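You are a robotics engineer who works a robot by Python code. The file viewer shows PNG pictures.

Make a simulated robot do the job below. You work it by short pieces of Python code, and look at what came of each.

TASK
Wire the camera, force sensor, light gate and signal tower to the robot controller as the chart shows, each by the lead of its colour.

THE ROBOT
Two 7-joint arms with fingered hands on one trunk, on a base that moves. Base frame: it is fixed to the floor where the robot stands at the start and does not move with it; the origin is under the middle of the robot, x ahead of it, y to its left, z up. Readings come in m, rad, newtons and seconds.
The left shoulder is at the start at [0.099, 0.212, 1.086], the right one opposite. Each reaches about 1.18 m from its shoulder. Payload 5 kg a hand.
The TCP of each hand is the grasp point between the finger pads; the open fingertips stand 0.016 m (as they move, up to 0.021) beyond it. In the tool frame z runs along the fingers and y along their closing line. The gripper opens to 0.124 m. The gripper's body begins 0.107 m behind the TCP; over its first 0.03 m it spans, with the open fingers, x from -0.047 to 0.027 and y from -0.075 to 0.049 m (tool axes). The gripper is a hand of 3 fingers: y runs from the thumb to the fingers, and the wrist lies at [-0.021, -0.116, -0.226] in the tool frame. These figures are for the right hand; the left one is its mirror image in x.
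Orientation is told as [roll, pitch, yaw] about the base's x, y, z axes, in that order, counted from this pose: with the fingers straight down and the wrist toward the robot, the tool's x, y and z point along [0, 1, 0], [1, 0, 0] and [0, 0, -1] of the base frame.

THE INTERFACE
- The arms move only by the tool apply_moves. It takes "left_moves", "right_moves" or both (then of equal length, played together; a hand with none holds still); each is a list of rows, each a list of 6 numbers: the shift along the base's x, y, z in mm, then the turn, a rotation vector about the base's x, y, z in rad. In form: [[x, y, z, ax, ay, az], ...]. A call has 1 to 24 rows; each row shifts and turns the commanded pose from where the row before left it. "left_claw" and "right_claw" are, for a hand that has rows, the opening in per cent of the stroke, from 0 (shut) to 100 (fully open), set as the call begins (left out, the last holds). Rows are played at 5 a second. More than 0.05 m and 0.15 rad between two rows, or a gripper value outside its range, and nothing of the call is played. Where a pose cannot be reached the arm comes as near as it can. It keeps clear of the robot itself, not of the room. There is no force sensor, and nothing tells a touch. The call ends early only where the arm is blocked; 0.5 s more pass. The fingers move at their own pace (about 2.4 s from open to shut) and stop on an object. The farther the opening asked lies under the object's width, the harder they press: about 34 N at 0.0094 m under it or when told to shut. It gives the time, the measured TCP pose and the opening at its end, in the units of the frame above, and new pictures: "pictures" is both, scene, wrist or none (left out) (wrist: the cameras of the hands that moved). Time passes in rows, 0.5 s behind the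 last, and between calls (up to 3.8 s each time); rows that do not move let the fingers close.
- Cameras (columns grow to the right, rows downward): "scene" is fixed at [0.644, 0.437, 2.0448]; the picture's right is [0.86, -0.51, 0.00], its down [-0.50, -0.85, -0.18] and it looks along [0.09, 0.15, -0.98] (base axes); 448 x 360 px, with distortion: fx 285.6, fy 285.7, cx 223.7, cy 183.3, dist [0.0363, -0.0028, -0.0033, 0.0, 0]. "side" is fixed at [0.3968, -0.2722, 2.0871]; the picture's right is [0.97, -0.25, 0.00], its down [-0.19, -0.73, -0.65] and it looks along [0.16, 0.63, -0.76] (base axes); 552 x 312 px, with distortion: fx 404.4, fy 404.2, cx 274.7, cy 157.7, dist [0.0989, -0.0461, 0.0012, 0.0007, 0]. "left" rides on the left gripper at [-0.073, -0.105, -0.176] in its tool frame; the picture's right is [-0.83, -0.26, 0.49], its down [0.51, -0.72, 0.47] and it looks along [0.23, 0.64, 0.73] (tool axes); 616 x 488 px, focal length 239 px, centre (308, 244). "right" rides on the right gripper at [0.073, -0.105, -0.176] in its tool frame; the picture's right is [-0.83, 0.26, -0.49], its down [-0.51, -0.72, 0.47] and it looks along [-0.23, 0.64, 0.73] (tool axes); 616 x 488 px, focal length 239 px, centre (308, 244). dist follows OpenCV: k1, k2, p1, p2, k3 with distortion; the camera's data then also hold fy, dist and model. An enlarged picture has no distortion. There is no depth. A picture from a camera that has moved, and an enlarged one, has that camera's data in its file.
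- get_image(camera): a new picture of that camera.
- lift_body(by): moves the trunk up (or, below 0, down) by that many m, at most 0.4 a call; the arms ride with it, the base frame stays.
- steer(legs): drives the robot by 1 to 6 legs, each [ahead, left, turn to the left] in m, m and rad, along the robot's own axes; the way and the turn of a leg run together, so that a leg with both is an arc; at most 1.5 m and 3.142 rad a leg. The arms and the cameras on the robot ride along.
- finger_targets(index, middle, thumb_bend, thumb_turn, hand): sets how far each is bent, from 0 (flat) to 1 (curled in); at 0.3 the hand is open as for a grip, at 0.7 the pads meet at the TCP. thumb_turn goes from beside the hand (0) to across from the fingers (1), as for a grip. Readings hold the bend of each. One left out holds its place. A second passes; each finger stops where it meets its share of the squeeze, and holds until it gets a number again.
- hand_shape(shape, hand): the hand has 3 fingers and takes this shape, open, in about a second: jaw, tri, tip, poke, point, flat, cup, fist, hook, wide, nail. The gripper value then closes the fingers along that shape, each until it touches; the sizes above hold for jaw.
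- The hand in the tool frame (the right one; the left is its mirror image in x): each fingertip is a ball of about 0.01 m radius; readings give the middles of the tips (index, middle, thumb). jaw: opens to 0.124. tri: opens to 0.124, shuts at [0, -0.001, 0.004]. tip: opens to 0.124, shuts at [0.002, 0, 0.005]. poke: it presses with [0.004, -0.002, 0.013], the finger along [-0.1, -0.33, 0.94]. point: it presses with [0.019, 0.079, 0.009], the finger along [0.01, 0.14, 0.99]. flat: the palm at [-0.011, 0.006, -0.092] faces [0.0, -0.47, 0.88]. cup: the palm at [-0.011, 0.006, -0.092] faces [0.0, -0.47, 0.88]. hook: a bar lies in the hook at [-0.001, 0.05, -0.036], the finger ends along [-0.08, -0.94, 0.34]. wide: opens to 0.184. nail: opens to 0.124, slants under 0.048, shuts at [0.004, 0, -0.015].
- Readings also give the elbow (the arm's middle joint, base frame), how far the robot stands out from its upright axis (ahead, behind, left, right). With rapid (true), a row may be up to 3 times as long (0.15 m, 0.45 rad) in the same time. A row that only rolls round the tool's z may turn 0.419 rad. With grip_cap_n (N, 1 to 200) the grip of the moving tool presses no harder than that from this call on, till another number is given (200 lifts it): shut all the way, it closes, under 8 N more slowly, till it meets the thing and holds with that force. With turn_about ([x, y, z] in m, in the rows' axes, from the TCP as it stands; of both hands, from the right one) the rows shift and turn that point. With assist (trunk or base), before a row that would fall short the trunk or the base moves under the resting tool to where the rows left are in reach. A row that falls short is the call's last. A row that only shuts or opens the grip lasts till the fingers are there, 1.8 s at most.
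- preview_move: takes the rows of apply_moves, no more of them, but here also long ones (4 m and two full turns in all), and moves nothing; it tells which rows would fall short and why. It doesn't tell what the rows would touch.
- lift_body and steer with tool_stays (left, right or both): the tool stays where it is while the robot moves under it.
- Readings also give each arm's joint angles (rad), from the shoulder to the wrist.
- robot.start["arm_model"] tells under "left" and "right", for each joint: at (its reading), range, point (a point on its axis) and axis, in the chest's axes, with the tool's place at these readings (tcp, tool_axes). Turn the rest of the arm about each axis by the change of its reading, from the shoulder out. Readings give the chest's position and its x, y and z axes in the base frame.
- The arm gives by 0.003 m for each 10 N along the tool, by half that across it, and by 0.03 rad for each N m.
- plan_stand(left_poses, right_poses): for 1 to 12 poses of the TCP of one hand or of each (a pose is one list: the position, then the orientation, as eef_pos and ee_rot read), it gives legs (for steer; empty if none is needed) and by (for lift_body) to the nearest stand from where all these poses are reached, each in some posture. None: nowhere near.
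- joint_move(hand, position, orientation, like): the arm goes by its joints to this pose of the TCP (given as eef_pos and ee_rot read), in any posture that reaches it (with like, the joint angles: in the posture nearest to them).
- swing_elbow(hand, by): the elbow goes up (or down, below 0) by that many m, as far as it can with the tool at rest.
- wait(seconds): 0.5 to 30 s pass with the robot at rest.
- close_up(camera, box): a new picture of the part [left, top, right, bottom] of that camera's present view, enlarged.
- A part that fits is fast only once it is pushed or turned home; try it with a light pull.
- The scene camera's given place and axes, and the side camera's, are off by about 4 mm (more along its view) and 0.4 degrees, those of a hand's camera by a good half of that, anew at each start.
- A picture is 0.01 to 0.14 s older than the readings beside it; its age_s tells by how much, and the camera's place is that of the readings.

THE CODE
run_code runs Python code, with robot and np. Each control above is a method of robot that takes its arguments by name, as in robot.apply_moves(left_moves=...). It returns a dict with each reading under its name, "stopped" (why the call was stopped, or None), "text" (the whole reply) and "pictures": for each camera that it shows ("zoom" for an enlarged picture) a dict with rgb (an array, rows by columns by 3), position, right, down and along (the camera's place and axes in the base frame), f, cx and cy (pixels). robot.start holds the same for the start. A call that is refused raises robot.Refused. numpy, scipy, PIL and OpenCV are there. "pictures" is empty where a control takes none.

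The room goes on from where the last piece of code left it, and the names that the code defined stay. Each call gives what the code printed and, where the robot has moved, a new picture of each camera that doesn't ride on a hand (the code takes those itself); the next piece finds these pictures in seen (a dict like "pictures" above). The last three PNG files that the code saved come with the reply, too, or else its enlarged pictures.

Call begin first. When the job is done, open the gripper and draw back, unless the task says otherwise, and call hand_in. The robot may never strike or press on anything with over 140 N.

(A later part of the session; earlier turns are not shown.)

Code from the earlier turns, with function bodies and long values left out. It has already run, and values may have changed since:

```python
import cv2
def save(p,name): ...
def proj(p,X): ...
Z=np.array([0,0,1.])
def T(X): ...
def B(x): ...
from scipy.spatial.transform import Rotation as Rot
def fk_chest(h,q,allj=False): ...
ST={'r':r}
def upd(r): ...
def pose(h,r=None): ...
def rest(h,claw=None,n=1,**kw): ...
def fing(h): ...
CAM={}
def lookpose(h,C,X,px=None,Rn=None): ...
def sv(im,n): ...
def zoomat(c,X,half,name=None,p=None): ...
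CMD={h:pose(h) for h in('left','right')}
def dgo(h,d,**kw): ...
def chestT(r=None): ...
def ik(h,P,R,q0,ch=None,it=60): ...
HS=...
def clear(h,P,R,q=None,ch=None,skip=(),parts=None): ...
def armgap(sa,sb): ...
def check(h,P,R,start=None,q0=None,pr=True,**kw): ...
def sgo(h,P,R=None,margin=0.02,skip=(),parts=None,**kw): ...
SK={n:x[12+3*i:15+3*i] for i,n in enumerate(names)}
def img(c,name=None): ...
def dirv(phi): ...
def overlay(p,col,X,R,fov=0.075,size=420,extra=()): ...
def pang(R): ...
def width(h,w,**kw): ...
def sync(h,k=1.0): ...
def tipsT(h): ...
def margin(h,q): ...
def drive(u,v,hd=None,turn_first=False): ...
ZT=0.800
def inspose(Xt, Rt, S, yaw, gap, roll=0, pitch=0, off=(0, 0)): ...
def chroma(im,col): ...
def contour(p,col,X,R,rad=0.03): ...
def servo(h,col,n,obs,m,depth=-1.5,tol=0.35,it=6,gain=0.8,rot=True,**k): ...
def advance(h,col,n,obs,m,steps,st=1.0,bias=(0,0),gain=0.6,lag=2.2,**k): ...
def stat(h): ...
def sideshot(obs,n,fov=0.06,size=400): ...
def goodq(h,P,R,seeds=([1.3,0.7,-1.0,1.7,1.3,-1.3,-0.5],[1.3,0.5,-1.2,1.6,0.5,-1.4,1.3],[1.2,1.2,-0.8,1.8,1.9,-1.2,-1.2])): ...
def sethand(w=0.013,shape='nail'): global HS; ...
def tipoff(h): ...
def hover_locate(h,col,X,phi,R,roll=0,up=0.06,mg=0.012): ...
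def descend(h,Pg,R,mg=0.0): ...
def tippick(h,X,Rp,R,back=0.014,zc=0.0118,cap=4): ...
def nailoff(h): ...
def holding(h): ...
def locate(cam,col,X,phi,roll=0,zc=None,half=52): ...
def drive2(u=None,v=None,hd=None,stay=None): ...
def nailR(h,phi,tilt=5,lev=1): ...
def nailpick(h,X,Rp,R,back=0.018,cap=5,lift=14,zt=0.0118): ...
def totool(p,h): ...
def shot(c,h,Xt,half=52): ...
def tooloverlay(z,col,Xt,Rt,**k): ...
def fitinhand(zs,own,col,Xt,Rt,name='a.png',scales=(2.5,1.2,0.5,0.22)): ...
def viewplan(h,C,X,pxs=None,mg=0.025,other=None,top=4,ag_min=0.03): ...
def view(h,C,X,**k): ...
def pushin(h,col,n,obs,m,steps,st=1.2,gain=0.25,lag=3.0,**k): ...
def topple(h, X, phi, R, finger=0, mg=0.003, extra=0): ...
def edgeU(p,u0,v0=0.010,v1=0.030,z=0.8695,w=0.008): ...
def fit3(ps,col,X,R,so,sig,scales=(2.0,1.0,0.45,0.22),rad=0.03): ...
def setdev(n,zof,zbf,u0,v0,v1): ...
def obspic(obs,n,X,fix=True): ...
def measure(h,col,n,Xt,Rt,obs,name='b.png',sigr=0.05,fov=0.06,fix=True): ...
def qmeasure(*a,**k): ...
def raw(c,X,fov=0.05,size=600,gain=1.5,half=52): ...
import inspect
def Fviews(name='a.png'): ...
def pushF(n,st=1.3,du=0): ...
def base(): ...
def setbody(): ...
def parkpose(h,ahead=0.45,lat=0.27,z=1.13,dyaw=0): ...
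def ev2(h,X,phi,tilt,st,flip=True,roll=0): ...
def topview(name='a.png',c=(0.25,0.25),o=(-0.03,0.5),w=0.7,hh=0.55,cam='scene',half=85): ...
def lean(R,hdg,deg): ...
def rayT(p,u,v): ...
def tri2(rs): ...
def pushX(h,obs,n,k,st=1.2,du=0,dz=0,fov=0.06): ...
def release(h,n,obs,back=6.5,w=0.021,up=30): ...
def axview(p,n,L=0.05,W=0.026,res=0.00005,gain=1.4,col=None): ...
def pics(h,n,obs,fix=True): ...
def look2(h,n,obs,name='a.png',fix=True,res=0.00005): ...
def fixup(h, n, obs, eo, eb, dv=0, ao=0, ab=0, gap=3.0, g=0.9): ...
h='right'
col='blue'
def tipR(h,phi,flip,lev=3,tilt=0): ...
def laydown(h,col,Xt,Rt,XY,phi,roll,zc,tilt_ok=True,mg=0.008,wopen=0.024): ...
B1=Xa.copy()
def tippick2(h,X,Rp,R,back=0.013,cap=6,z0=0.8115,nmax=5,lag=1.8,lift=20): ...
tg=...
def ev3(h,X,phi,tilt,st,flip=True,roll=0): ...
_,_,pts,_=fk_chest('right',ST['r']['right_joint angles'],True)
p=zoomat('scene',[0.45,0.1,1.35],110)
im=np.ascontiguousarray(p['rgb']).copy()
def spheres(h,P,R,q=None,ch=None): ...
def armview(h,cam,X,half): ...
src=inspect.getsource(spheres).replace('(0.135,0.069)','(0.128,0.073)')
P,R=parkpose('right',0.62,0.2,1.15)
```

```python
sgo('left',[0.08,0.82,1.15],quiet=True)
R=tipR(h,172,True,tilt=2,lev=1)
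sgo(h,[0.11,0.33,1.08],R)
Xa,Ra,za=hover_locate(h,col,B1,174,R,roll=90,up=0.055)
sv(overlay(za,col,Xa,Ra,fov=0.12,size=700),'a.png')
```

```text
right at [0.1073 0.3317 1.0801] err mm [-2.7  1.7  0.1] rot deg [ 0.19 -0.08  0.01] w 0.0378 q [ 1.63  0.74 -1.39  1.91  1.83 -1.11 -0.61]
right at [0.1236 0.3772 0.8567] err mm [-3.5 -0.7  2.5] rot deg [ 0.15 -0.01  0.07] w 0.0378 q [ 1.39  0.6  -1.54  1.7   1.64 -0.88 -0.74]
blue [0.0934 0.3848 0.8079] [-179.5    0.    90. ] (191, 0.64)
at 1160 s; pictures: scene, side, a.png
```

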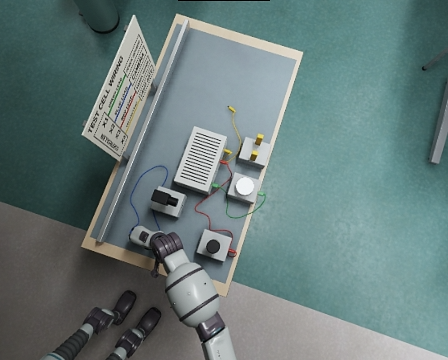

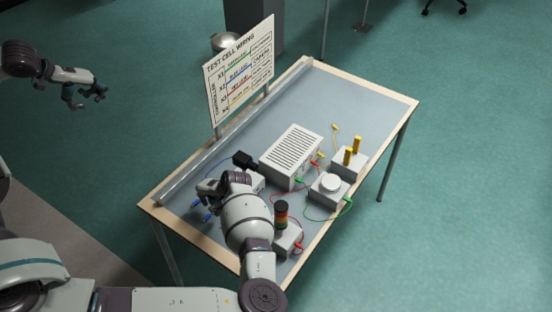

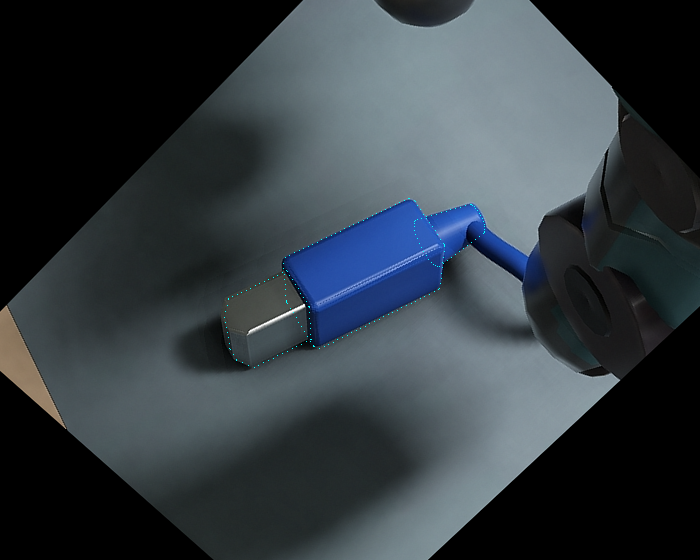

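```python
def topple2(h,X,phi,R,finger=0,back=0.0155,z0=0.8140,mg=0.003):
    f=np.array(ST['r'][h+'_fingertips'])[finger];y=R[:,1].copy();y[2]=0;y/=np.linalg.norm(y);d=-y if finger==0 else y
    c=X-dirv(phi)*back;c[2]=z0;Pg=c-d*(0.00585+0.0094+0.004)-R@f
    descend(h,Pg,R,mg=mg);sync(h,0.5);print(tipsT(h))
    ims=[raw(h,X-dirv(phi)*0.013,fov=0.08,size=300)]
    for mv in (d*3+Z*1,d*6+Z*4,d*6+Z*4,d*7+Z*2.5):
        dgo(h,mv,step=0.003,quiet=True);ims.append(raw(h,X-dirv(phi)*0.013,fov=0.08,size=300))
    sv(np.hstack(ims),'b.png')
    dgo(h,Z*32-dirv(phi)*15,step=0.008,quiet=True,settle=2);return X+d*0.0135
R=tipR(h,178,True,tilt=2,lev=1)
Xn=topple2(h,Xa,180.5,R)
Xa2,Ra2,za=locate(h,col,Xn,180,roll=0)
sv(overlay(za,col,Xa2,Ra2,fov=0.1,size=700),'a.png')
```

```text
clear at grip (0.0737, 'col', 'wrist')
check right (0.0496, 'col', 'fore') ikerr 0.0000 arms (0.423, 'idx4', 'idx1') q [ 1.35  0.59 -1.55  1.66  1.68 -0.91 -0.9 ]
right at [0.1085 0.3744 0.8174] err mm [-1.1  0.7 -1. ] rot deg [ 0.1   0.35 -0.08] w 0.0378 q [ 1.35  0.59 -1.55  1.66  1.69 -0.91 -0.9 ]
[[0.1085 0.4049 0.813 ]
 [0.1076 0.343  0.8124]]
blue [0.0935 0.3724 0.8059] [-165.5   -0.    -0. ] (215, 0.6)
at 1168 s; pictures: scene, side, b.png, a.png
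```

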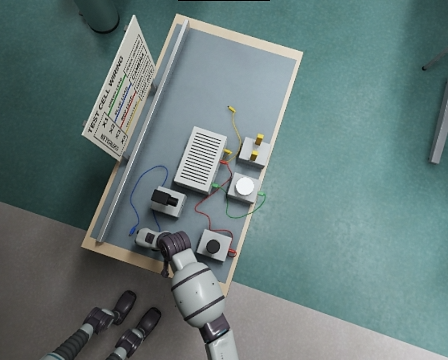

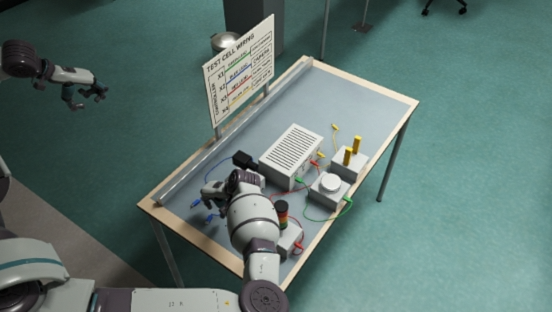

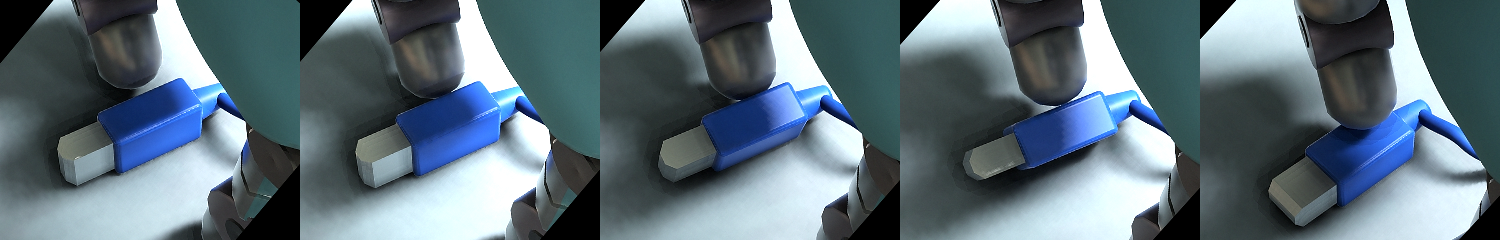

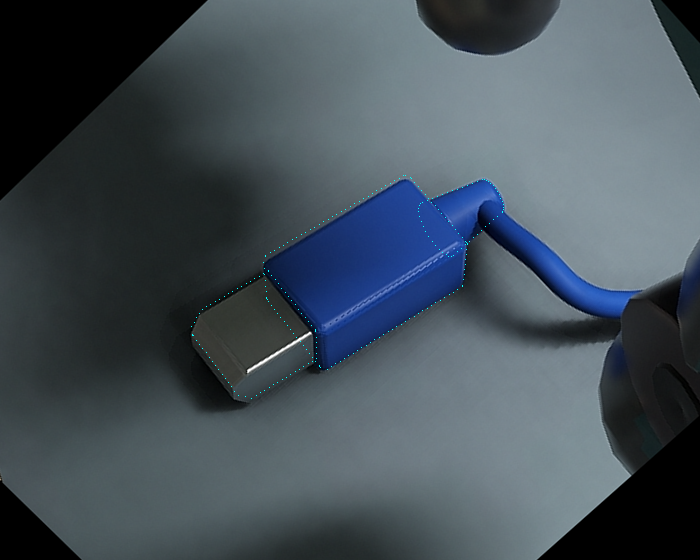

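```python
B1=Xa2.copy();RB1=Ra2.copy()
R=tipR(h,170,True,tilt=2,lev=1)
c=np.array([0.12,0.467,0.857])-dirv(170)*0.035
sgo(h,c,R,settle=2,margin=0.012,step=0.012)
Xb,Rb,zb=locate(h,col,[0.12,0.467],172,roll=90)
sv(overlay(zb,col,Xb,Rb,fov=0.12,size=700),'a.png')
```

```text
right at [0.1537 0.4614 0.8587] err mm [-0.7  0.5  1.7] rot deg [-0.37  0.01  0.29] w 0.0378 q [ 1.42  0.44 -1.57  1.62  1.57 -0.86 -0.6 ]
blue [0.1183 0.4635 0.8079] [171.4  -0.   90. ] (202, 0.81)
at 1171 s; pictures: scene, side, a.png
```

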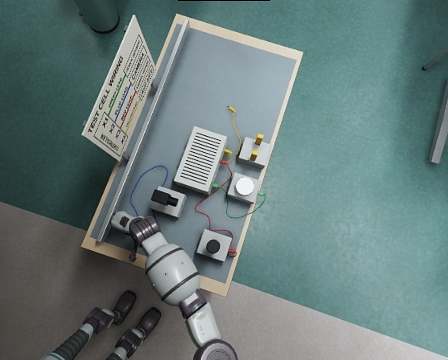

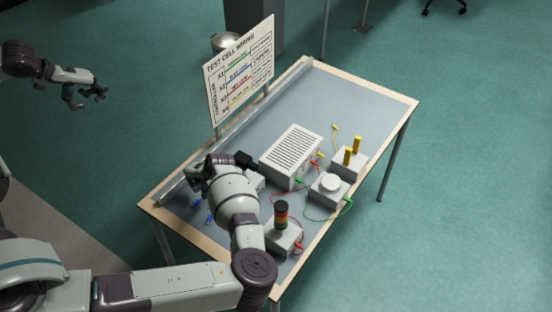

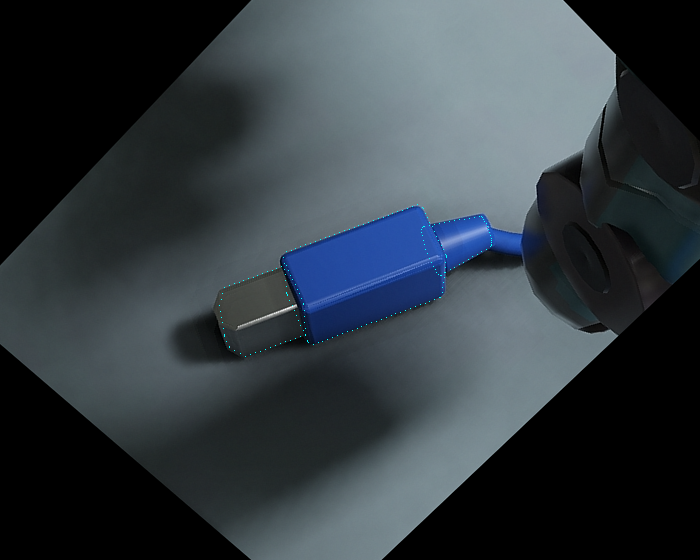

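```python
width(h,0.036);sethand(0.036,'tip')
R=tipR(h,171,True,tilt=2,lev=1)
Xn=topple2(h,Xb,171.4,R)
Xb2,Rb2,zb=locate(h,col,Xn,175,roll=0)
sv(overlay(zb,col,Xb2,Rb2,fov=0.1,size=700),'a.png')
```

```text
clear at grip (0.0431, 'rail', 'idx2')
check right (0.0409, 'rail', 'idx2') ikerr 0.0000 arms (0.355, 'idx4', 'idx1') q [ 1.37  0.46 -1.59  1.62  1.55 -0.82 -0.64]
right at [0.1342 0.4518 0.8178] err mm [ 0.6 -0.2 -0.5] rot deg [0.23 0.14 0.22] w 0.0351 q [ 1.36  0.46 -1.57  1.62  1.55 -0.83 -0.65]
[[0.1371 0.48   0.8136]
 [0.1293 0.4236 0.8135]]
blue [0.1217 0.4538 0.8059] [-173.2   -0.    -0. ] (223, 0.37)
at 1180 s; pictures: scene, side, b.png, a.png
```

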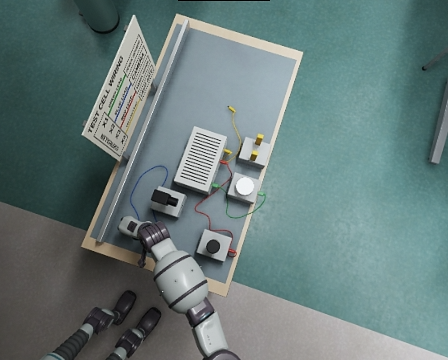

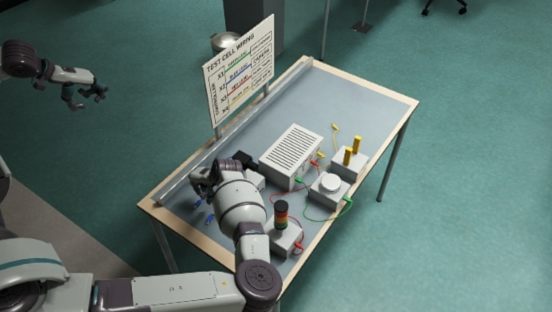

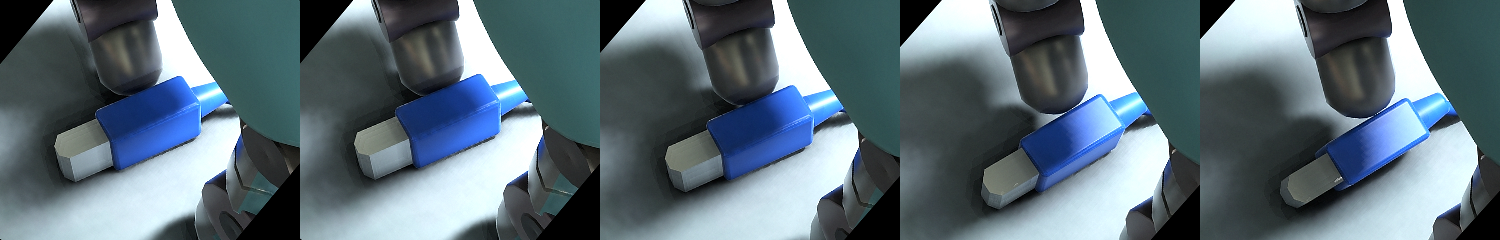

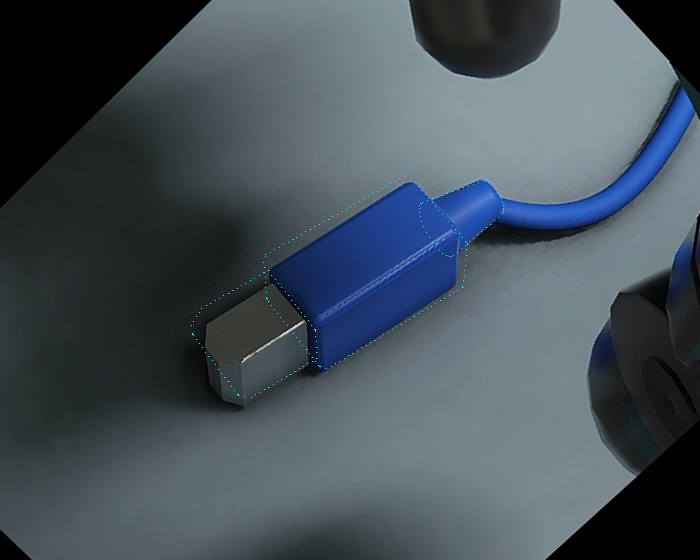

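```python
Xb,Rb,zb=locate(h,col,[0.1217,0.452],187,roll=90);ph=pang(Rb)[0]%360
width(h,0.030);sethand(0.030,'tip')
R=tipR(h,ph-3,True,tilt=2,lev=3)
f=np.array(ST['r'][h+'_fingertips'])[2];d=R[:,1].copy();d[2]=0;d/=np.linalg.norm(d)
c=Xb-dirv(ph)*0.0155;c[2]=0.8140;Pg=c-d*(0.00585+0.0094+0.003)-R@f
print(clear(h,Pg+d*0.03+Z*0.013,R,skip=('table',)))
descend(h,Pg,R,mg=0.003);sync(h,0.5);print(tipsT(h))
ims=[raw(h,Xb-dirv(ph)*0.013,fov=0.08,size=300)]
for mv in (d*4+Z*1,d*6+Z*4,d*6+Z*4,d*7+Z*2.5):
    dgo(h,mv,step=0.003,quiet=True);ims.append(raw(h,Xb-dirv(ph)*0.013+d*0.005,fov=0.08,size=300))
sv(np.hstack(ims),'b.png')
```

```text
blue [0.1209 0.4517 0.8079] [-171.4   -0.    90. ] (217, 0.63)
(0.0112, 'rail', 'idx2')
clear at grip (0.0386, 'rail', 'idx2')
check right (0.0386, 'rail', 'idx2') ikerr 0.0000 arms (0.366, 'idx4', 'idx1') q [ 1.35  0.4  -1.54  1.52  1.74 -0.96 -1.  ]
right at [0.1363 0.4618 0.8186] err mm [0.3 0.7 0.1] rot deg [-0.14 -0.01  0.05] w 0.0291 q [ 1.35  0.4  -1.53  1.51  1.73 -0.97 -1.  ]
[[0.1313 0.4855 0.8153]
 [0.1383 0.4373 0.8134]]
at 1187 s; pictures: scene, side, b.png
```

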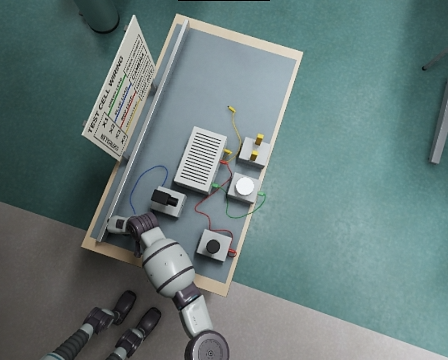

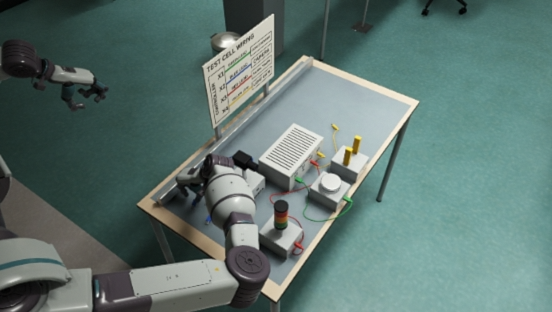

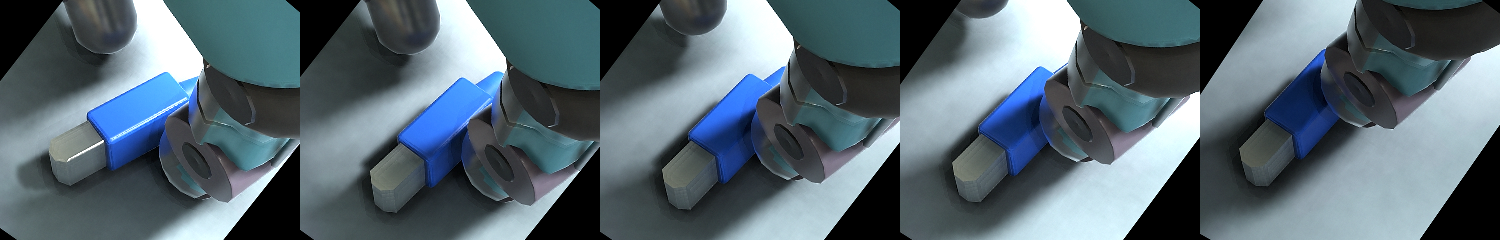

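```python
dgo(h,d*4+dirv(ph)*4,step=0.003,quiet=True)
a=raw(h,Xb-dirv(ph)*0.013+d*0.008,fov=0.08,size=500)
dgo(h,Z*20,step=0.006,quiet=True);dgo(h,Z*15-dirv(ph)*18-d*15,step=0.008,quiet=True,settle=2)
sv(np.hstack([a,raw(h,Xb-dirv(ph)*0.013+d*0.008,fov=0.08,size=500)]),'a.png')
```

```text
at 1191 s; pictures: scene, side, a.png
```

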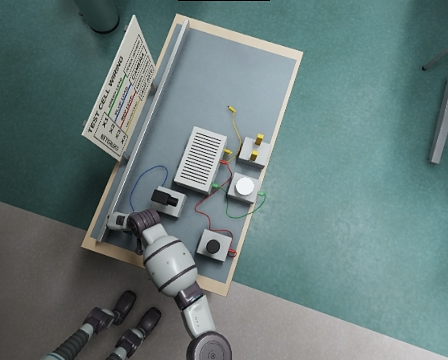

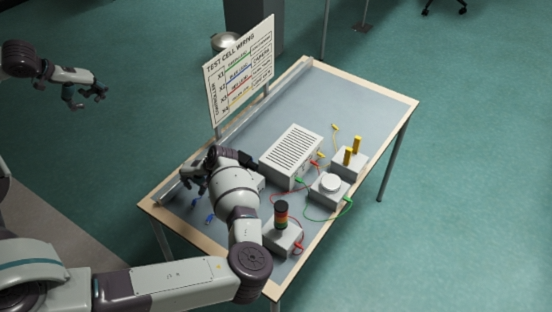

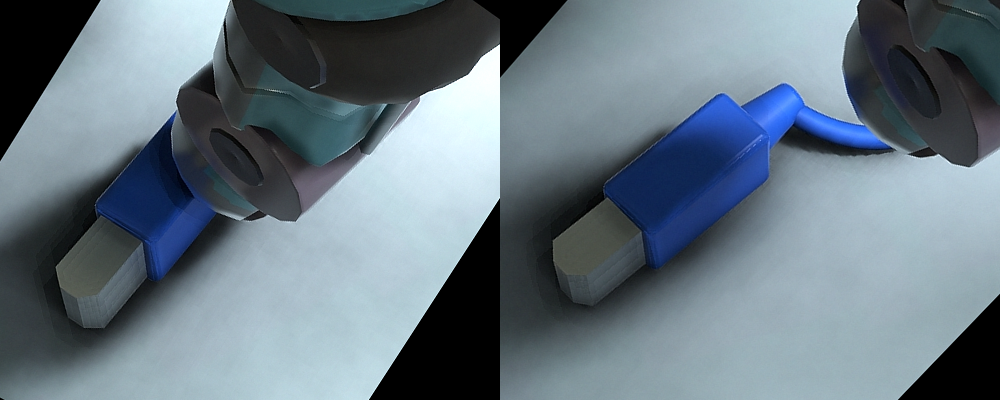

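```python
Xb,Rb,zb=locate(h,col,Xb+[0.0,0.005,0],205,roll=90);ph=pang(Rb)[0]%360
sv(overlay(zb,col,Xb,Rb,fov=0.1,size=500),'a.png')
width(h,0.036);sethand(0.036,'tip')
R=tipR(h,ph-15,True,tilt=2,lev=0)
f=np.array(ST['r'][h+'_fingertips'])[0];d=dirv(ph+90)
c=Xb-dirv(ph)*0.0175;c[2]=0.8143;Pg=c-d*(0.00585+0.0094+0.003)-R@f
sgo(h,Pg+[0,0,0.035],R,margin=0.005,step=0.008,quiet=True)
descend(h,Pg,R,mg=0.003);sync(h,0.5);print(tipsT(h))
ims=[raw(h,Xb-dirv(ph)*0.013,fov=0.08,size=300)]
for mv in (d*4+Z*1.5,d*6+Z*4.5,d*6+Z*4,d*7+Z*2):
    dgo(h,mv,step=0.003,quiet=True);ims.append(raw(h,Xb-dirv(ph)*0.013+d*0.005,fov=0.08,size=300))
sv(np.hstack(ims),'b.png')
```

```text
blue [0.1135 0.4634 0.8079] [-157.   -0.   90.] (255, 0.78)
clear at grip (0.0365, 'rail', 'idx2')
check right (0.0365, 'rail', 'idx2') ikerr 0.0000 arms (0.35, 'mid', 'idx1') q [ 1.38  0.39 -1.57  1.54  1.7  -0.99 -0.98]
right at [0.1276 0.4593 0.82  ] err mm [-0.2 -0.9  0.8] rot deg [ 0.09 -0.21  0.17] w 0.0354 q [ 1.37  0.39 -1.56  1.54  1.7  -0.99 -0.99]
[[0.1222 0.4861 0.8151]
 [0.132  0.4307 0.8163]]
at 1199 s; pictures: scene, side, a.png, b.png
```

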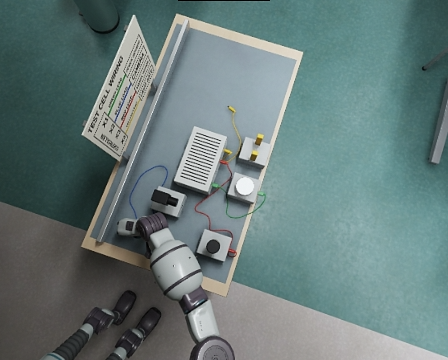

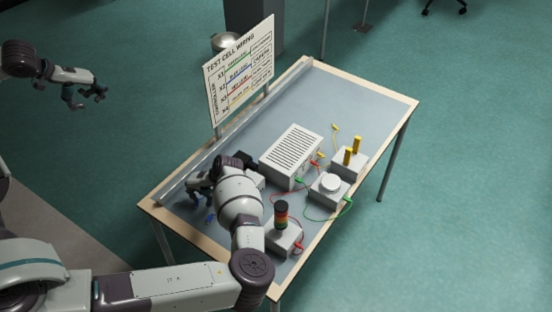

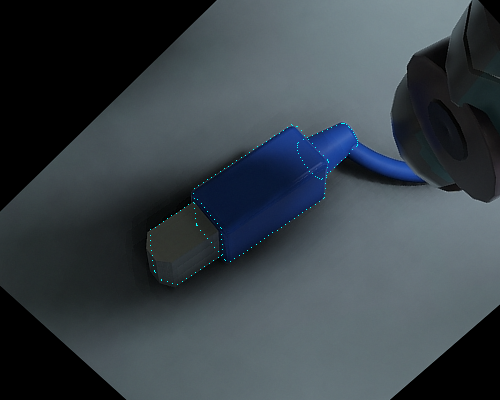

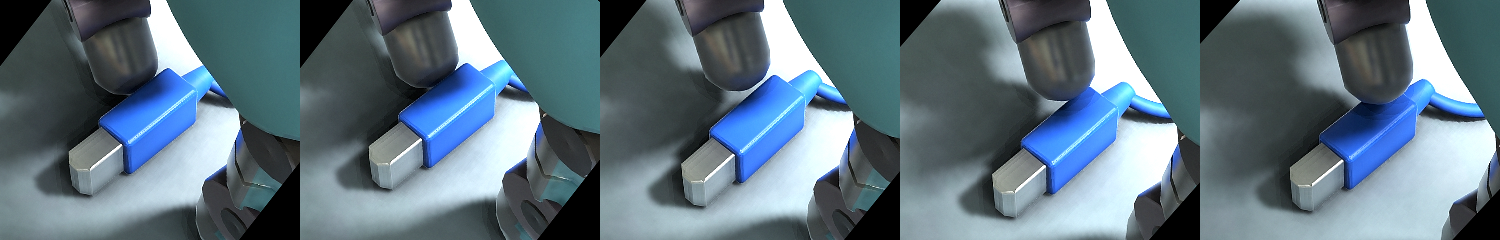

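```python
print(tipsT(h)[0],(tipsT(h)[0]-Xb)@d)
ims=[]
for k in range(4):
    dgo(h,[0,0,-1],step=0.002,quiet=True);e=(pose(h)[0]-CMD[h][0])*1000;print(tipsT(h)[0].round(4),e.round(1))
    ims.append(raw(h,Xb-dirv(ph)*0.013+d*0.005,fov=0.06,size=300))
    if tipsT(h)[0][2]<0.8245: break
sv(np.hstack(ims),'b.png')
```

```text
[0.1352 0.4657 0.827 ] 0.006343217283207531
[0.1351 0.4657 0.8268] [ 3.3 -0.7  1.8]
[0.1317 0.4662 0.8247] [-0.  -0.2  0.6]
[0.1322 0.4667 0.8261] [1.  0.6 1.3]
[0.1323 0.4644 0.8248] [ 0.2 -0.3  2.2]
at 1201 s; pictures: scene, side, b.png
```

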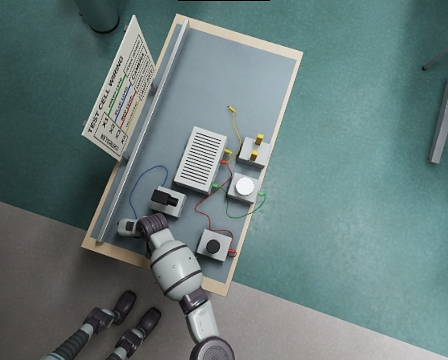

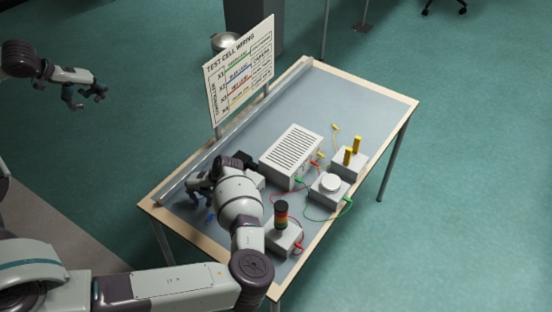

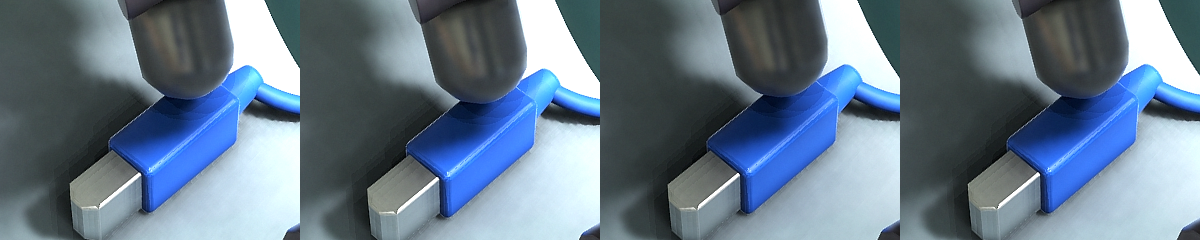

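```python
ims=[]
for mv in (d*4,d*4+Z*1.5,d*4+Z*1,d*4):
    dgo(h,mv,step=0.002,quiet=True);print(tipsT(h)[0].round(4),((pose(h)[0]-CMD[h][0])*1000).round(1))
    ims.append(raw(h,Xb-dirv(ph)*0.013+d*0.01,fov=0.07,size=350))
sv(np.hstack(ims),'b.png')
```

```text
[0.1347 0.4646 0.8256] [1.1 1.8 3. ]
[0.134  0.4589 0.8262] [-0.5  0.5  1.8]
[0.1376 0.4537 0.8262] [ 1.2 -0.1  1.6]
[0.1389 0.4503 0.8268] [0.7 0.2 0.1]
at 1204 s; pictures: scene, side, b.png
```

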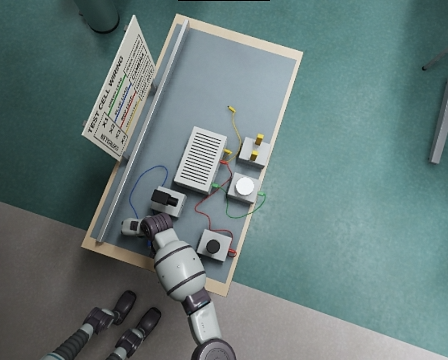

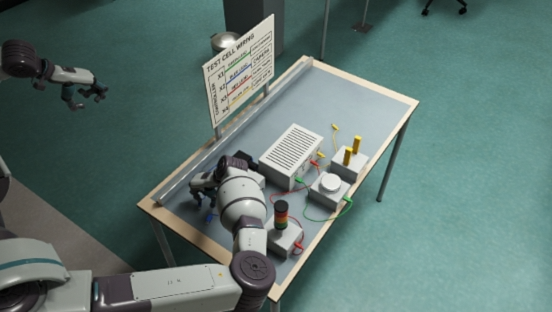

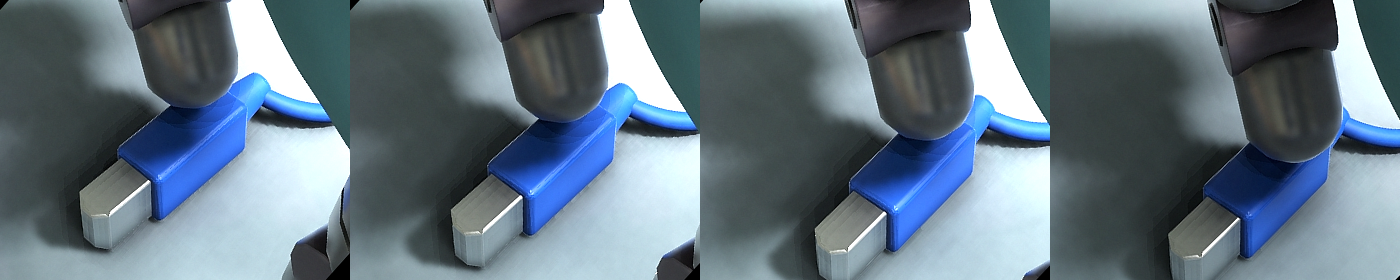

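```python
dgo(h,[0,0,35],step=0.008,quiet=True)
upd(robot.hand_shape(shape='nail',hand=h));width(h,0.026);sethand(0.026,'nail');fing(h)
R=nailR(h,190,9)
c=np.array([B1[0],B1[1],0.86])-dirv(194)*0.035
print(check(h,c,R))
sgo(h,c,R,settle=2,margin=0.012,step=0.012)
X,Rp,z=locate(h,col,B1,194,roll=0)
sv(overlay(z,col,X,Rp,fov=0.12,size=700),'a.png');save(img(h),'b.png')
phi=pang(Rp)[0]%360
for tl in (7,9,11):
    R=nailR(h,phi,tl);Xp=X-dirv(phi)*0.018;Xp[2]=ZT+0.0145;Pg=Xp-R@nailoff(h);q,e=ik(h,Pg,R,ST['r'][h+'_joint angles']);print(tl,clear(h,Pg,R,q,skip=('table',)),e,q.round(2))
```

```text
nail 0.024 [0.73, 0.95, 0.5, 1.0] [[0.0053, 0.0185, -0.0161], [-0.0129, -0.0052, -0.0601], [0.0033, -0.0203, -0.018]]
check right (0.0358, 'col', 'fore') ikerr 0.0000 arms (0.39, 'mid', 'idx1') q [ 1.42  0.47 -1.52  1.5   1.88 -1.18 -1.09]
((0.0358, 'col', 'fore'), np.float64(3.420233329807239e-06), array([ 1.417 ,  0.4743, -1.5244,  1.4952,  1.8785, -1.1764, -1.0944]), (0.39, 'mid', 'idx1'))
right at [0.1283 0.3798 0.8595] err mm [ 0.8 -1.1 -0.5] rot deg [-0.2   0.31 -0.16] w 0.0251 q [ 1.42  0.47 -1.53  1.49  1.88 -1.18 -1.09]
blue [0.0939 0.3729 0.8059] [-165.5   -0.    -0. ] (215, 0.59)
7 (0.0178, 'col', 'fore') 1.348629081457812e-05 [ 1.35  0.46 -1.55  1.46  1.84 -1.15 -1.23]
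9 (0.0153, 'col', 'fore') 1.5555365022827153e-05 [ 1.36  0.45 -1.56  1.43  1.86 -1.18 -1.22]
11 (0.0098, 'camhead', 'fore') 1.9261880461968298e-05 [ 1.36  0.43 -1.56  1.4   1.88 -1.2  -1.22]
at 1211 s; pictures: scene, side, a.png, b.png
```

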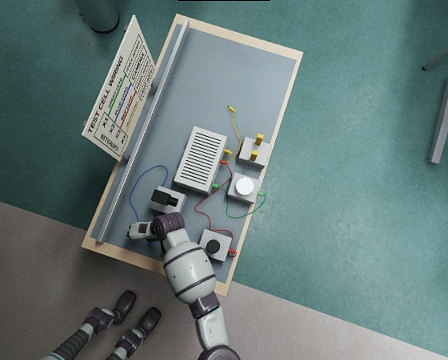

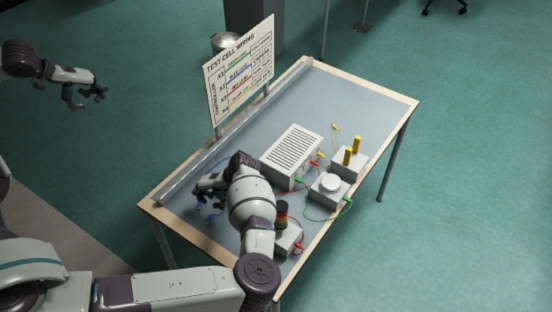

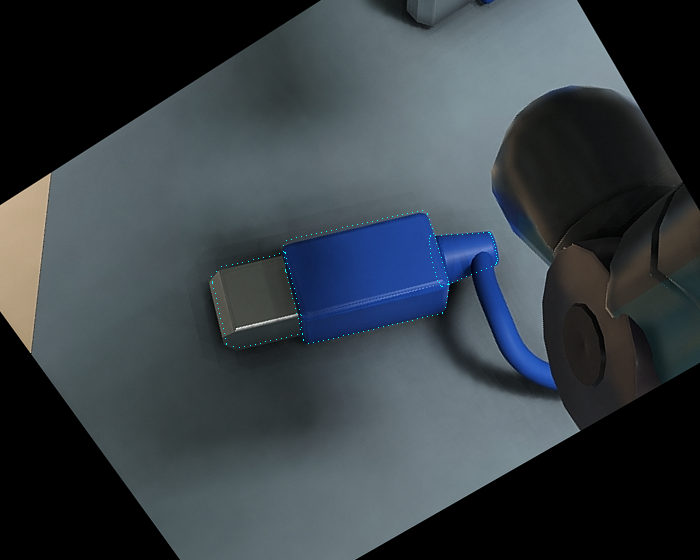

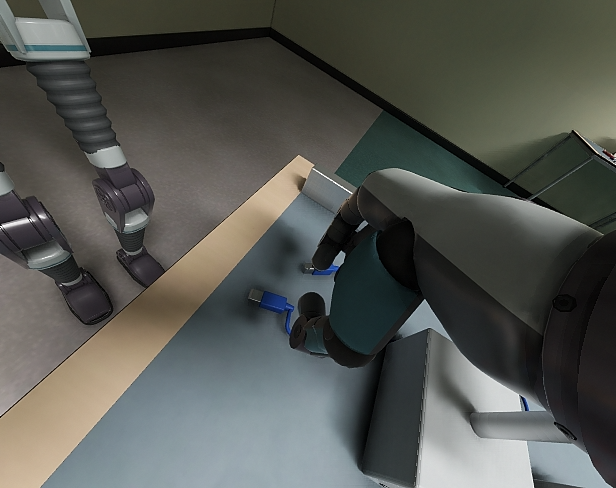

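```python
r=upd(robot.swing_elbow(hand='right',by=0.04));CMD[h]=pose(h);print(r['stopped'],np.round(r['right_joint angles'],2))
R=nailR(h,phi,8)
Xp=nailpick(h,X,Rp,R,back=0.017)
Rg=R.copy();Rp0=Rp.copy()
rest(h,0,3,grip_cap_n=12);fing(h)
Xt=np.array([0.020,-0.002,-0.007]);Rt=Rg.T@Rp0
Xt,Rt=fitinhand([shot(h,h,Xt)],[True],col,Xt,Rt)
```

```text
None [ 1.53  0.47 -1.69  1.49  2.   -1.08 -1.13]
clear at grip (0.0271, 'camhead', 'wrist')
check right (0.0161, 'col', 'fore') ikerr 0.0000 arms (0.425, 'mid', 'idx1') q [ 1.46  0.45 -1.71  1.45  1.97 -1.06 -1.25]
right at [0.1139 0.3784 0.7973] err mm [ 2.1  0.  -1.1] rot deg [-0.21 -0.21 -0.03] w 0.0251 q [ 1.46  0.45 -1.72  1.44  1.98 -1.06 -1.26]
touch 2 -0.1 [0.8099 0.8122]
nail 0.0092 [0.74, 0.99, 0.5, 1.0] [[0.0063, 0.0133, -0.0141], [-0.0131, -0.0038, -0.0681], [0.0025, -0.0175, -0.0157]]
nail 0.0091 [0.74, 0.99, 0.5, 1.0] [[0.0063, 0.0133, -0.0141], [-0.013, -0.0029, -0.0692], [0.0025, -0.0175, -0.0157]]
nail 0.0078 [0.74, 1.0, 0.5, 1.0] [[0.0057, 0.0129, -0.0139], [-0.0127, -0.0031, -0.0703], [0.0031, -0.017, -0.016]]
[17.9253 -5.3805 -4.3418] (201, 0.41, array([-0., -0.]))
[[ 0.9621 -0.1352  0.2367]
 [-0.1201 -0.9898 -0.0771]
 [ 0.2447  0.0458 -0.9685]]
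at 1220 s; pictures: scene, side, a.png
```

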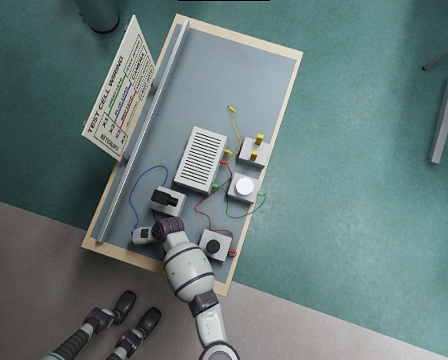

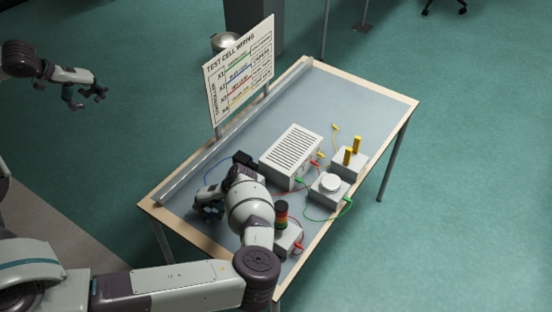

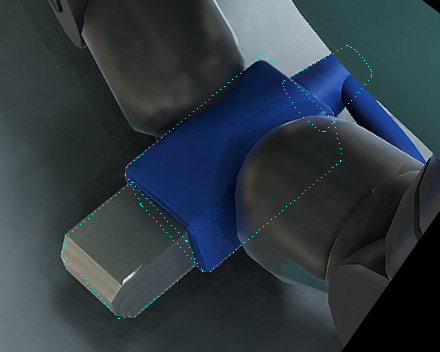

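```python
sethand(0.0153,'nail');n='C'
sgo(h,CMD[h][0]+[-0.01,0,0.06],margin=0.008,quiet=True,step=0.012)
sgo(h,[0.11,0.33,0.91],nailR(h,140,8),margin=0.012,quiet=True,step=0.012)
sgo(h,[0.16,0.28,0.90],nailR(h,90,8),margin=0.012,step=0.012)
Rt0=Rg.T@Rp0
for nm,RR in (('fit',Rt),('table',Rt0)):
    for gap in (0.005,0.016):
        P,R=inspose(Xt,RR,SK[n],0,gap);q,e=ik(h,P,R,ST['r'][h+'_joint angles']);print(nm,gap,clear(h,P,R,q),clear(h,P,R,q,skip=('col','cam')),clear(h,P,R,q,skip=('camhead','cam')),q.round(2))
P,R=inspose(Xt,Rt0,SK[n],0,0.005);q,e=ik(h,P,R,ST['r'][h+'_joint angles']);oth=spheres(h,P,R,q)
sethand(0.03,'nail')
for C in ([-0.05,0.255,0.90],[-0.1,0.25,0.92],[0.0,0.26,0.89]):
    pl=viewplan('left',C,SK[n],other=oth,top=2);print(C,[(round(p[0],2),p[1],p[2],p[5].round(2),p[6],p[7]) for p in pl])
sethand(0.0153,'nail');save(img(h),'a.png')
```

```text
right at [0.1585 0.2805 0.8983] err mm [-1.5  0.5 -1.7] rot deg [ 0.08  0.37 -0.09] w 0.0077 q [ 1.48  0.78 -1.64  2.    0.62 -0.98  1.28]
fit 0.005 (0.005, 'cam', 'thumb1') (0.0065, 'ctl', 'idx2') (0.0065, 'ctl', 'idx2') [ 1.46  0.58 -1.63  1.52  0.85 -0.8   1.17]
fit 0.016 (0.0064, 'ctl', 'idx2') (0.0064, 'ctl', 'idx2') (0.0064, 'ctl', 'idx2') [ 1.47  0.59 -1.63  1.52  0.86 -0.79  1.15]
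table 0.005 (0.0055, 'cam', 'idx1') (0.0064, 'camhead', 'palm') (0.0069, 'ctl', 'idx2') [ 1.47  0.58 -1.66  1.55  0.73 -0.78  1.11]
table 0.016 (0.0068, 'ctl', 'idx2') (0.0068, 'ctl', 'idx2') (0.0068, 'ctl', 'idx2') [ 1.48  0.59 -1.66  1.55  0.75 -0.76  1.1 ]
[-0.05, 0.255, 0.9] [(np.float64(0.27), (496, 300), 0, array([ 0.87,  0.4 , -1.53,  1.89, -1.27, -2.  ,  1.29]), (0.0631, 'rail', 'fore'), (0.037, 'idx4', 'cam')), (np.float64(0.26), (496, 180), 20, array([ 0.63,  0.3 , -1.23,  1.91, -1.29, -2.  ,  0.95]), (0.0786, 'table', 'thumb1'), (0.047, 'idx4', 'thumb4'))]
[-0.1, 0.25, 0.92] [(np.float64(0.28), (426, 240), 0, array([ 0.78,  0.38, -1.45,  2.  , -1.04, -2.  ,  1.29]), (0.0668, 'table', 'thumb1'), (0.044, 'idx2', 'thumb4')), (np.float64(0.26), (416, 330), -40, array([ 0.81,  0.4 , -1.55,  1.88, -1.23, -2.  ,  1.93]), (0.0656, 'table', 'thumb1'), (0.054, 'tips', 'thumb1'))]
[0.0, 0.26, 0.89] [(np.float64(0.27), (496, 180), 20, array([ 0.73,  0.34, -1.25,  1.84, -1.17, -2.  ,  1.04]), (0.0641, 'rail', 'fore'), (0.033, 'palm', 'thumb4')), (np.float64(0.22), (496, 300), -20, array([ 0.79,  0.39, -1.4 ,  1.76, -1.2 , -2.  ,  1.73]), (0.0395, 'rail', 'fore'), (0.054, 'thumb4', 'thumb1'))]
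at 1227 s; pictures: scene, side, a.png
```

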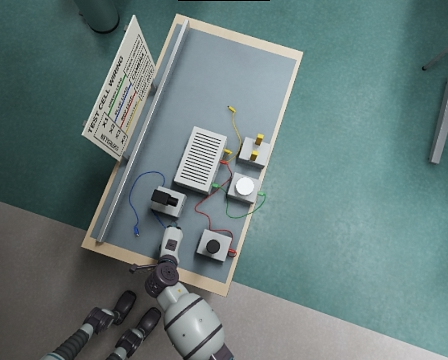

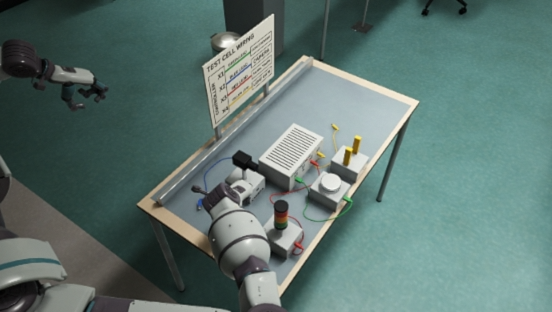

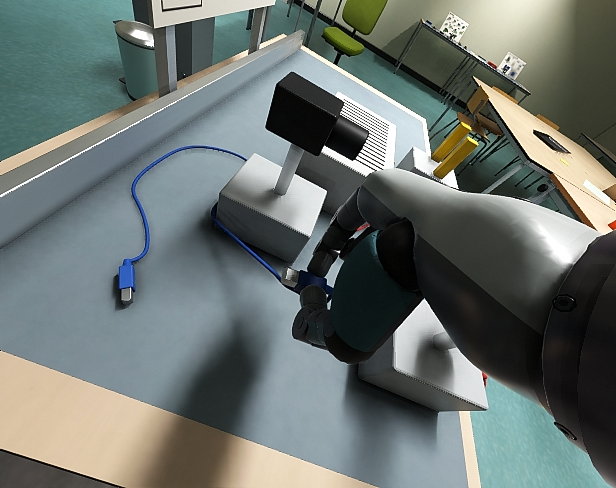

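```python
def viewsearch(h,Cs,X,other,seeds=None,mg=0.025,ag_min=0.03,pxs=None,top=6):
    X=np.array(X,float);q0=np.array(ST['r'][h+'_joint angles']);o='left' if h=='right' else 'right';out=[]
    so=spheres(o,*CMD[o],ST['r'][o+'_joint angles'])+other
    for C in Cs:
        C=np.array(C,float);b=(X-C)/np.linalg.norm(X-C)
        for px in pxs or [(200,400),(190,240),(220,110),(330,90),(450,90),(90,380),(80,230),(90,90)]:
            if h=='left':px=(616-px[0],px[1])
            _,Rb=lookpose(h,C,X,px,CMD[h][1])
            for ro in range(-180,180,20):
                R=Rot.from_rotvec(b*np.radians(ro)).as_matrix()@Rb;P=C-R@CAM[h][0]
                if clear(h,P,R)[0]<mg or armgap(spheres(h,P,R),so)[0]<ag_min: continue
                q,e=ik(h,P,R,q0,it=40)
                if e>0.001: continue
                c=clear(h,P,R,q);ag=armgap(spheres(h,P,R,q),so)
                if c[0]<mg or ag[0]<ag_min: continue
                out.append((min(margin(h,q),0.5)+min(-q[5],0.5)*0.7-0.05*np.linalg.norm(q-q0)+min(c[0],0.06)*2+min(ag[0],0.06)*2,C,px,ro,P,R,q,c,ag))
    out.sort(key=lambda t:-t[0])
    for p in out[:top]: print(round(p[0],2),p[1],p[2],p[3],p[4].round(3),p[6].round(2),p[7],p[8])
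    return out[:top]
sethand(0.03,'nail')
VS=viewsearch('left',[[-0.08,0.255,0.91],[-0.02,0.255,0.89]],SK[n],oth)
sethand(0.0153,'nail');sv(np.zeros((8,8,3),np.uint8),'a.png')
```

```text
0.41 [-0.08   0.255  0.91 ] (536, 230) 0 [0.059 0.42  0.921] [ 0.53  0.3  -1.21  1.93 -1.45 -2.    1.25] (0.0715, 'table', 'thumb1') (0.067, 'idx4', 'cam')
0.4 [-0.02   0.255  0.89 ] (536, 230) 0 [0.116 0.422 0.906] [ 0.62  0.31 -1.21  1.82 -1.35 -2.    1.35] (0.0552, 'table', 'thumb1') (0.064, 'idx4', 'thumb4')
0.4 [-0.08   0.255  0.91 ] (526, 380) -40 [0.072 0.407 0.93 ] [ 0.54  0.32 -1.25  1.81 -1.6  -2.    1.85] (0.0748, 'table', 'thumb1') (0.09, 'thumb1', 'thumb1')
0.4 [-0.08   0.255  0.91 ] (426, 240) 0 [0.099 0.376 0.901] [ 0.84  0.41 -1.49  1.97 -0.99 -2.    1.36] (0.0582, 'table', 'thumb1') (0.042, 'idx3', 'thumb4')
0.38 [-0.02   0.255  0.89 ] (526, 380) -40 [0.129 0.409 0.917] [ 0.63  0.32 -1.26  1.69 -1.51 -2.    1.93] (0.0512, 'table', 'fore') (0.067, 'thumb4', 'thumb1')
0.37 [-0.08   0.255  0.91 ] (416, 400) -60 [0.104 0.365 0.932] [ 0.74  0.37 -1.47  1.75 -1.44 -2.    2.19] (0.0648, 'table', 'fore') (0.042, 'thumb1', 'thumb1')
at 1227 s; pictures: a.png
```

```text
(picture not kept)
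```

```python
sethand(0.03,'nail')
s,C,px,ro,P,R,q,c,ag=VS[0]
R=Rot.from_rotvec([0,0,-0.06]).as_matrix()@R;P=C-R@CAM['left'][0]
try:
    sgo('left',P+[0,0.12,0.14],R,margin=0.02);sgo('left',P,R,margin=0.02,settle=2)
except RuntimeError as e: print(e)
sethand(0.0153,'nail')
save(img('left'),'a.png');sv(raw('left',SK[n],fov=0.08,size=700,gain=1.2),'b.png')
```

```text
left hand would fall short: row 1, 2, 3, 4, 5, 6, 7, 8, 9 (row 1: joint 4 at its end (1 is at the shoulder); short by 0.01 m and 0.035 rad; another posture of the arm reaches the last pose; with assist the robot looks for a place from which the rows are in reach)
left fingertips at the last pose, as now bent (base frame): [[0.24, 0.664, 1.088], [0.203, 0.622, 1.083], [0.225, 0.641, 1.044]]
at 1227 s; pictures: scene, side, a.png, b.png
```

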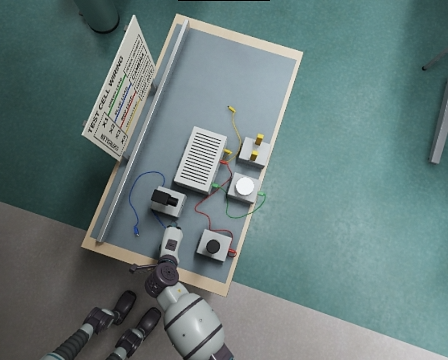

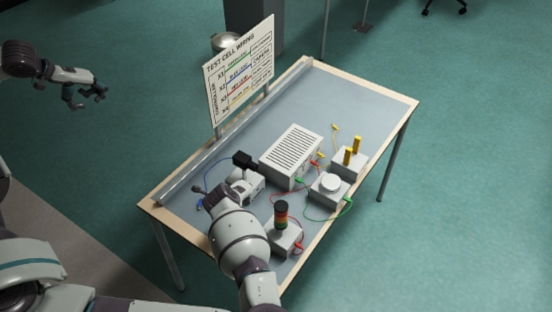

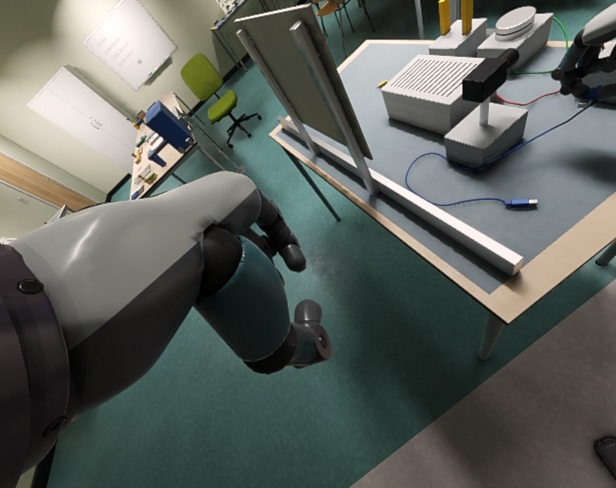

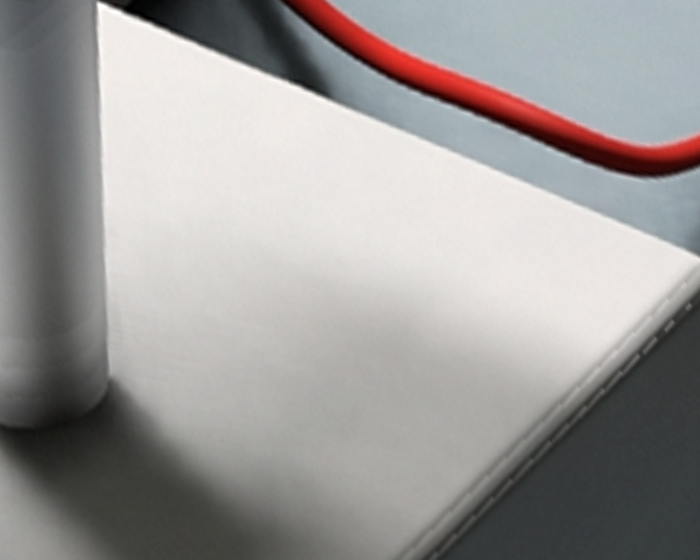

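```python
Pq,Rq=inspose(Xt,Rt0,SK[n],0,0.026);Pq=Pq+[0,0,0.02]
q,e=ik(h,Pq,Rq,ST['r'][h+'_joint angles']);print(clear(h,Pq,Rq,q),clear(h,Pq,Rq,q,skip=('ctl',)))
sgo(h,[0.20,0.255,0.90],Rq,margin=0.01,step=0.01,quiet=True)
sgo(h,Pq+[-0.005,0,0.01],Rq,margin=0.008,step=0.01)
print(clear(h,*pose(h),ST['r'][h+'_joint angles'],skip=('ctl',)))
sethand(0.03,'nail')
p0,R0l=CMD['left'];w=Rot.from_matrix(R@R0l.T).as_rotvec()
for via,t in (([0.17,0.68,1.02],0.3),([0.13,0.52,0.97],0.8)):
    sgo('left',via,Rot.from_rotvec(w*t).as_matrix()@R0l,margin=0.02)
sgo('left',P,R,margin=0.02,settle=2)
sethand(0.0153,'nail')
save(img('left'),'a.png');sv(raw('left',SK[n],fov=0.1,size=700,gain=1.2),'b.png')
```

```text
(0.007, 'ctl', 'idx2') (0.0241, 'col', 'fore')
right at [0.2913 0.2483 0.8676] err mm [-1.3 -0.3 -0.3] rot deg [ 0.08  0.37 -0.07] w 0.0076 q [ 1.51  0.63 -1.64  1.6   0.79 -0.8   1.07]
(0.0273, 'camhead', 'idx4')
left at [0.1701 0.6812 1.0208] err mm [0.1 1.2 0.8] rot deg [0.11 0.01 0.19] w 0.0318 q [ 1.99  1.38 -2.14  2.45  0.25 -1.26  1.58]
left at [0.1277 0.5206 0.9714] err mm [-2.3  0.6  1.4] rot deg [ 0.01 -0.03  0.14] w 0.0318 q [ 0.26  0.39 -0.7   2.26 -1.14 -1.5   1.03]
left at [0.0667 0.4134 0.9173] err mm [-2.   2.2 -3.8] rot deg [-0.15 -0.05 -0.  ] w 0.0318 q [ 0.27  0.17 -0.92  1.93 -1.62 -1.63  1.26]
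at 1243 s; pictures: scene, side, a.png, b.png
```

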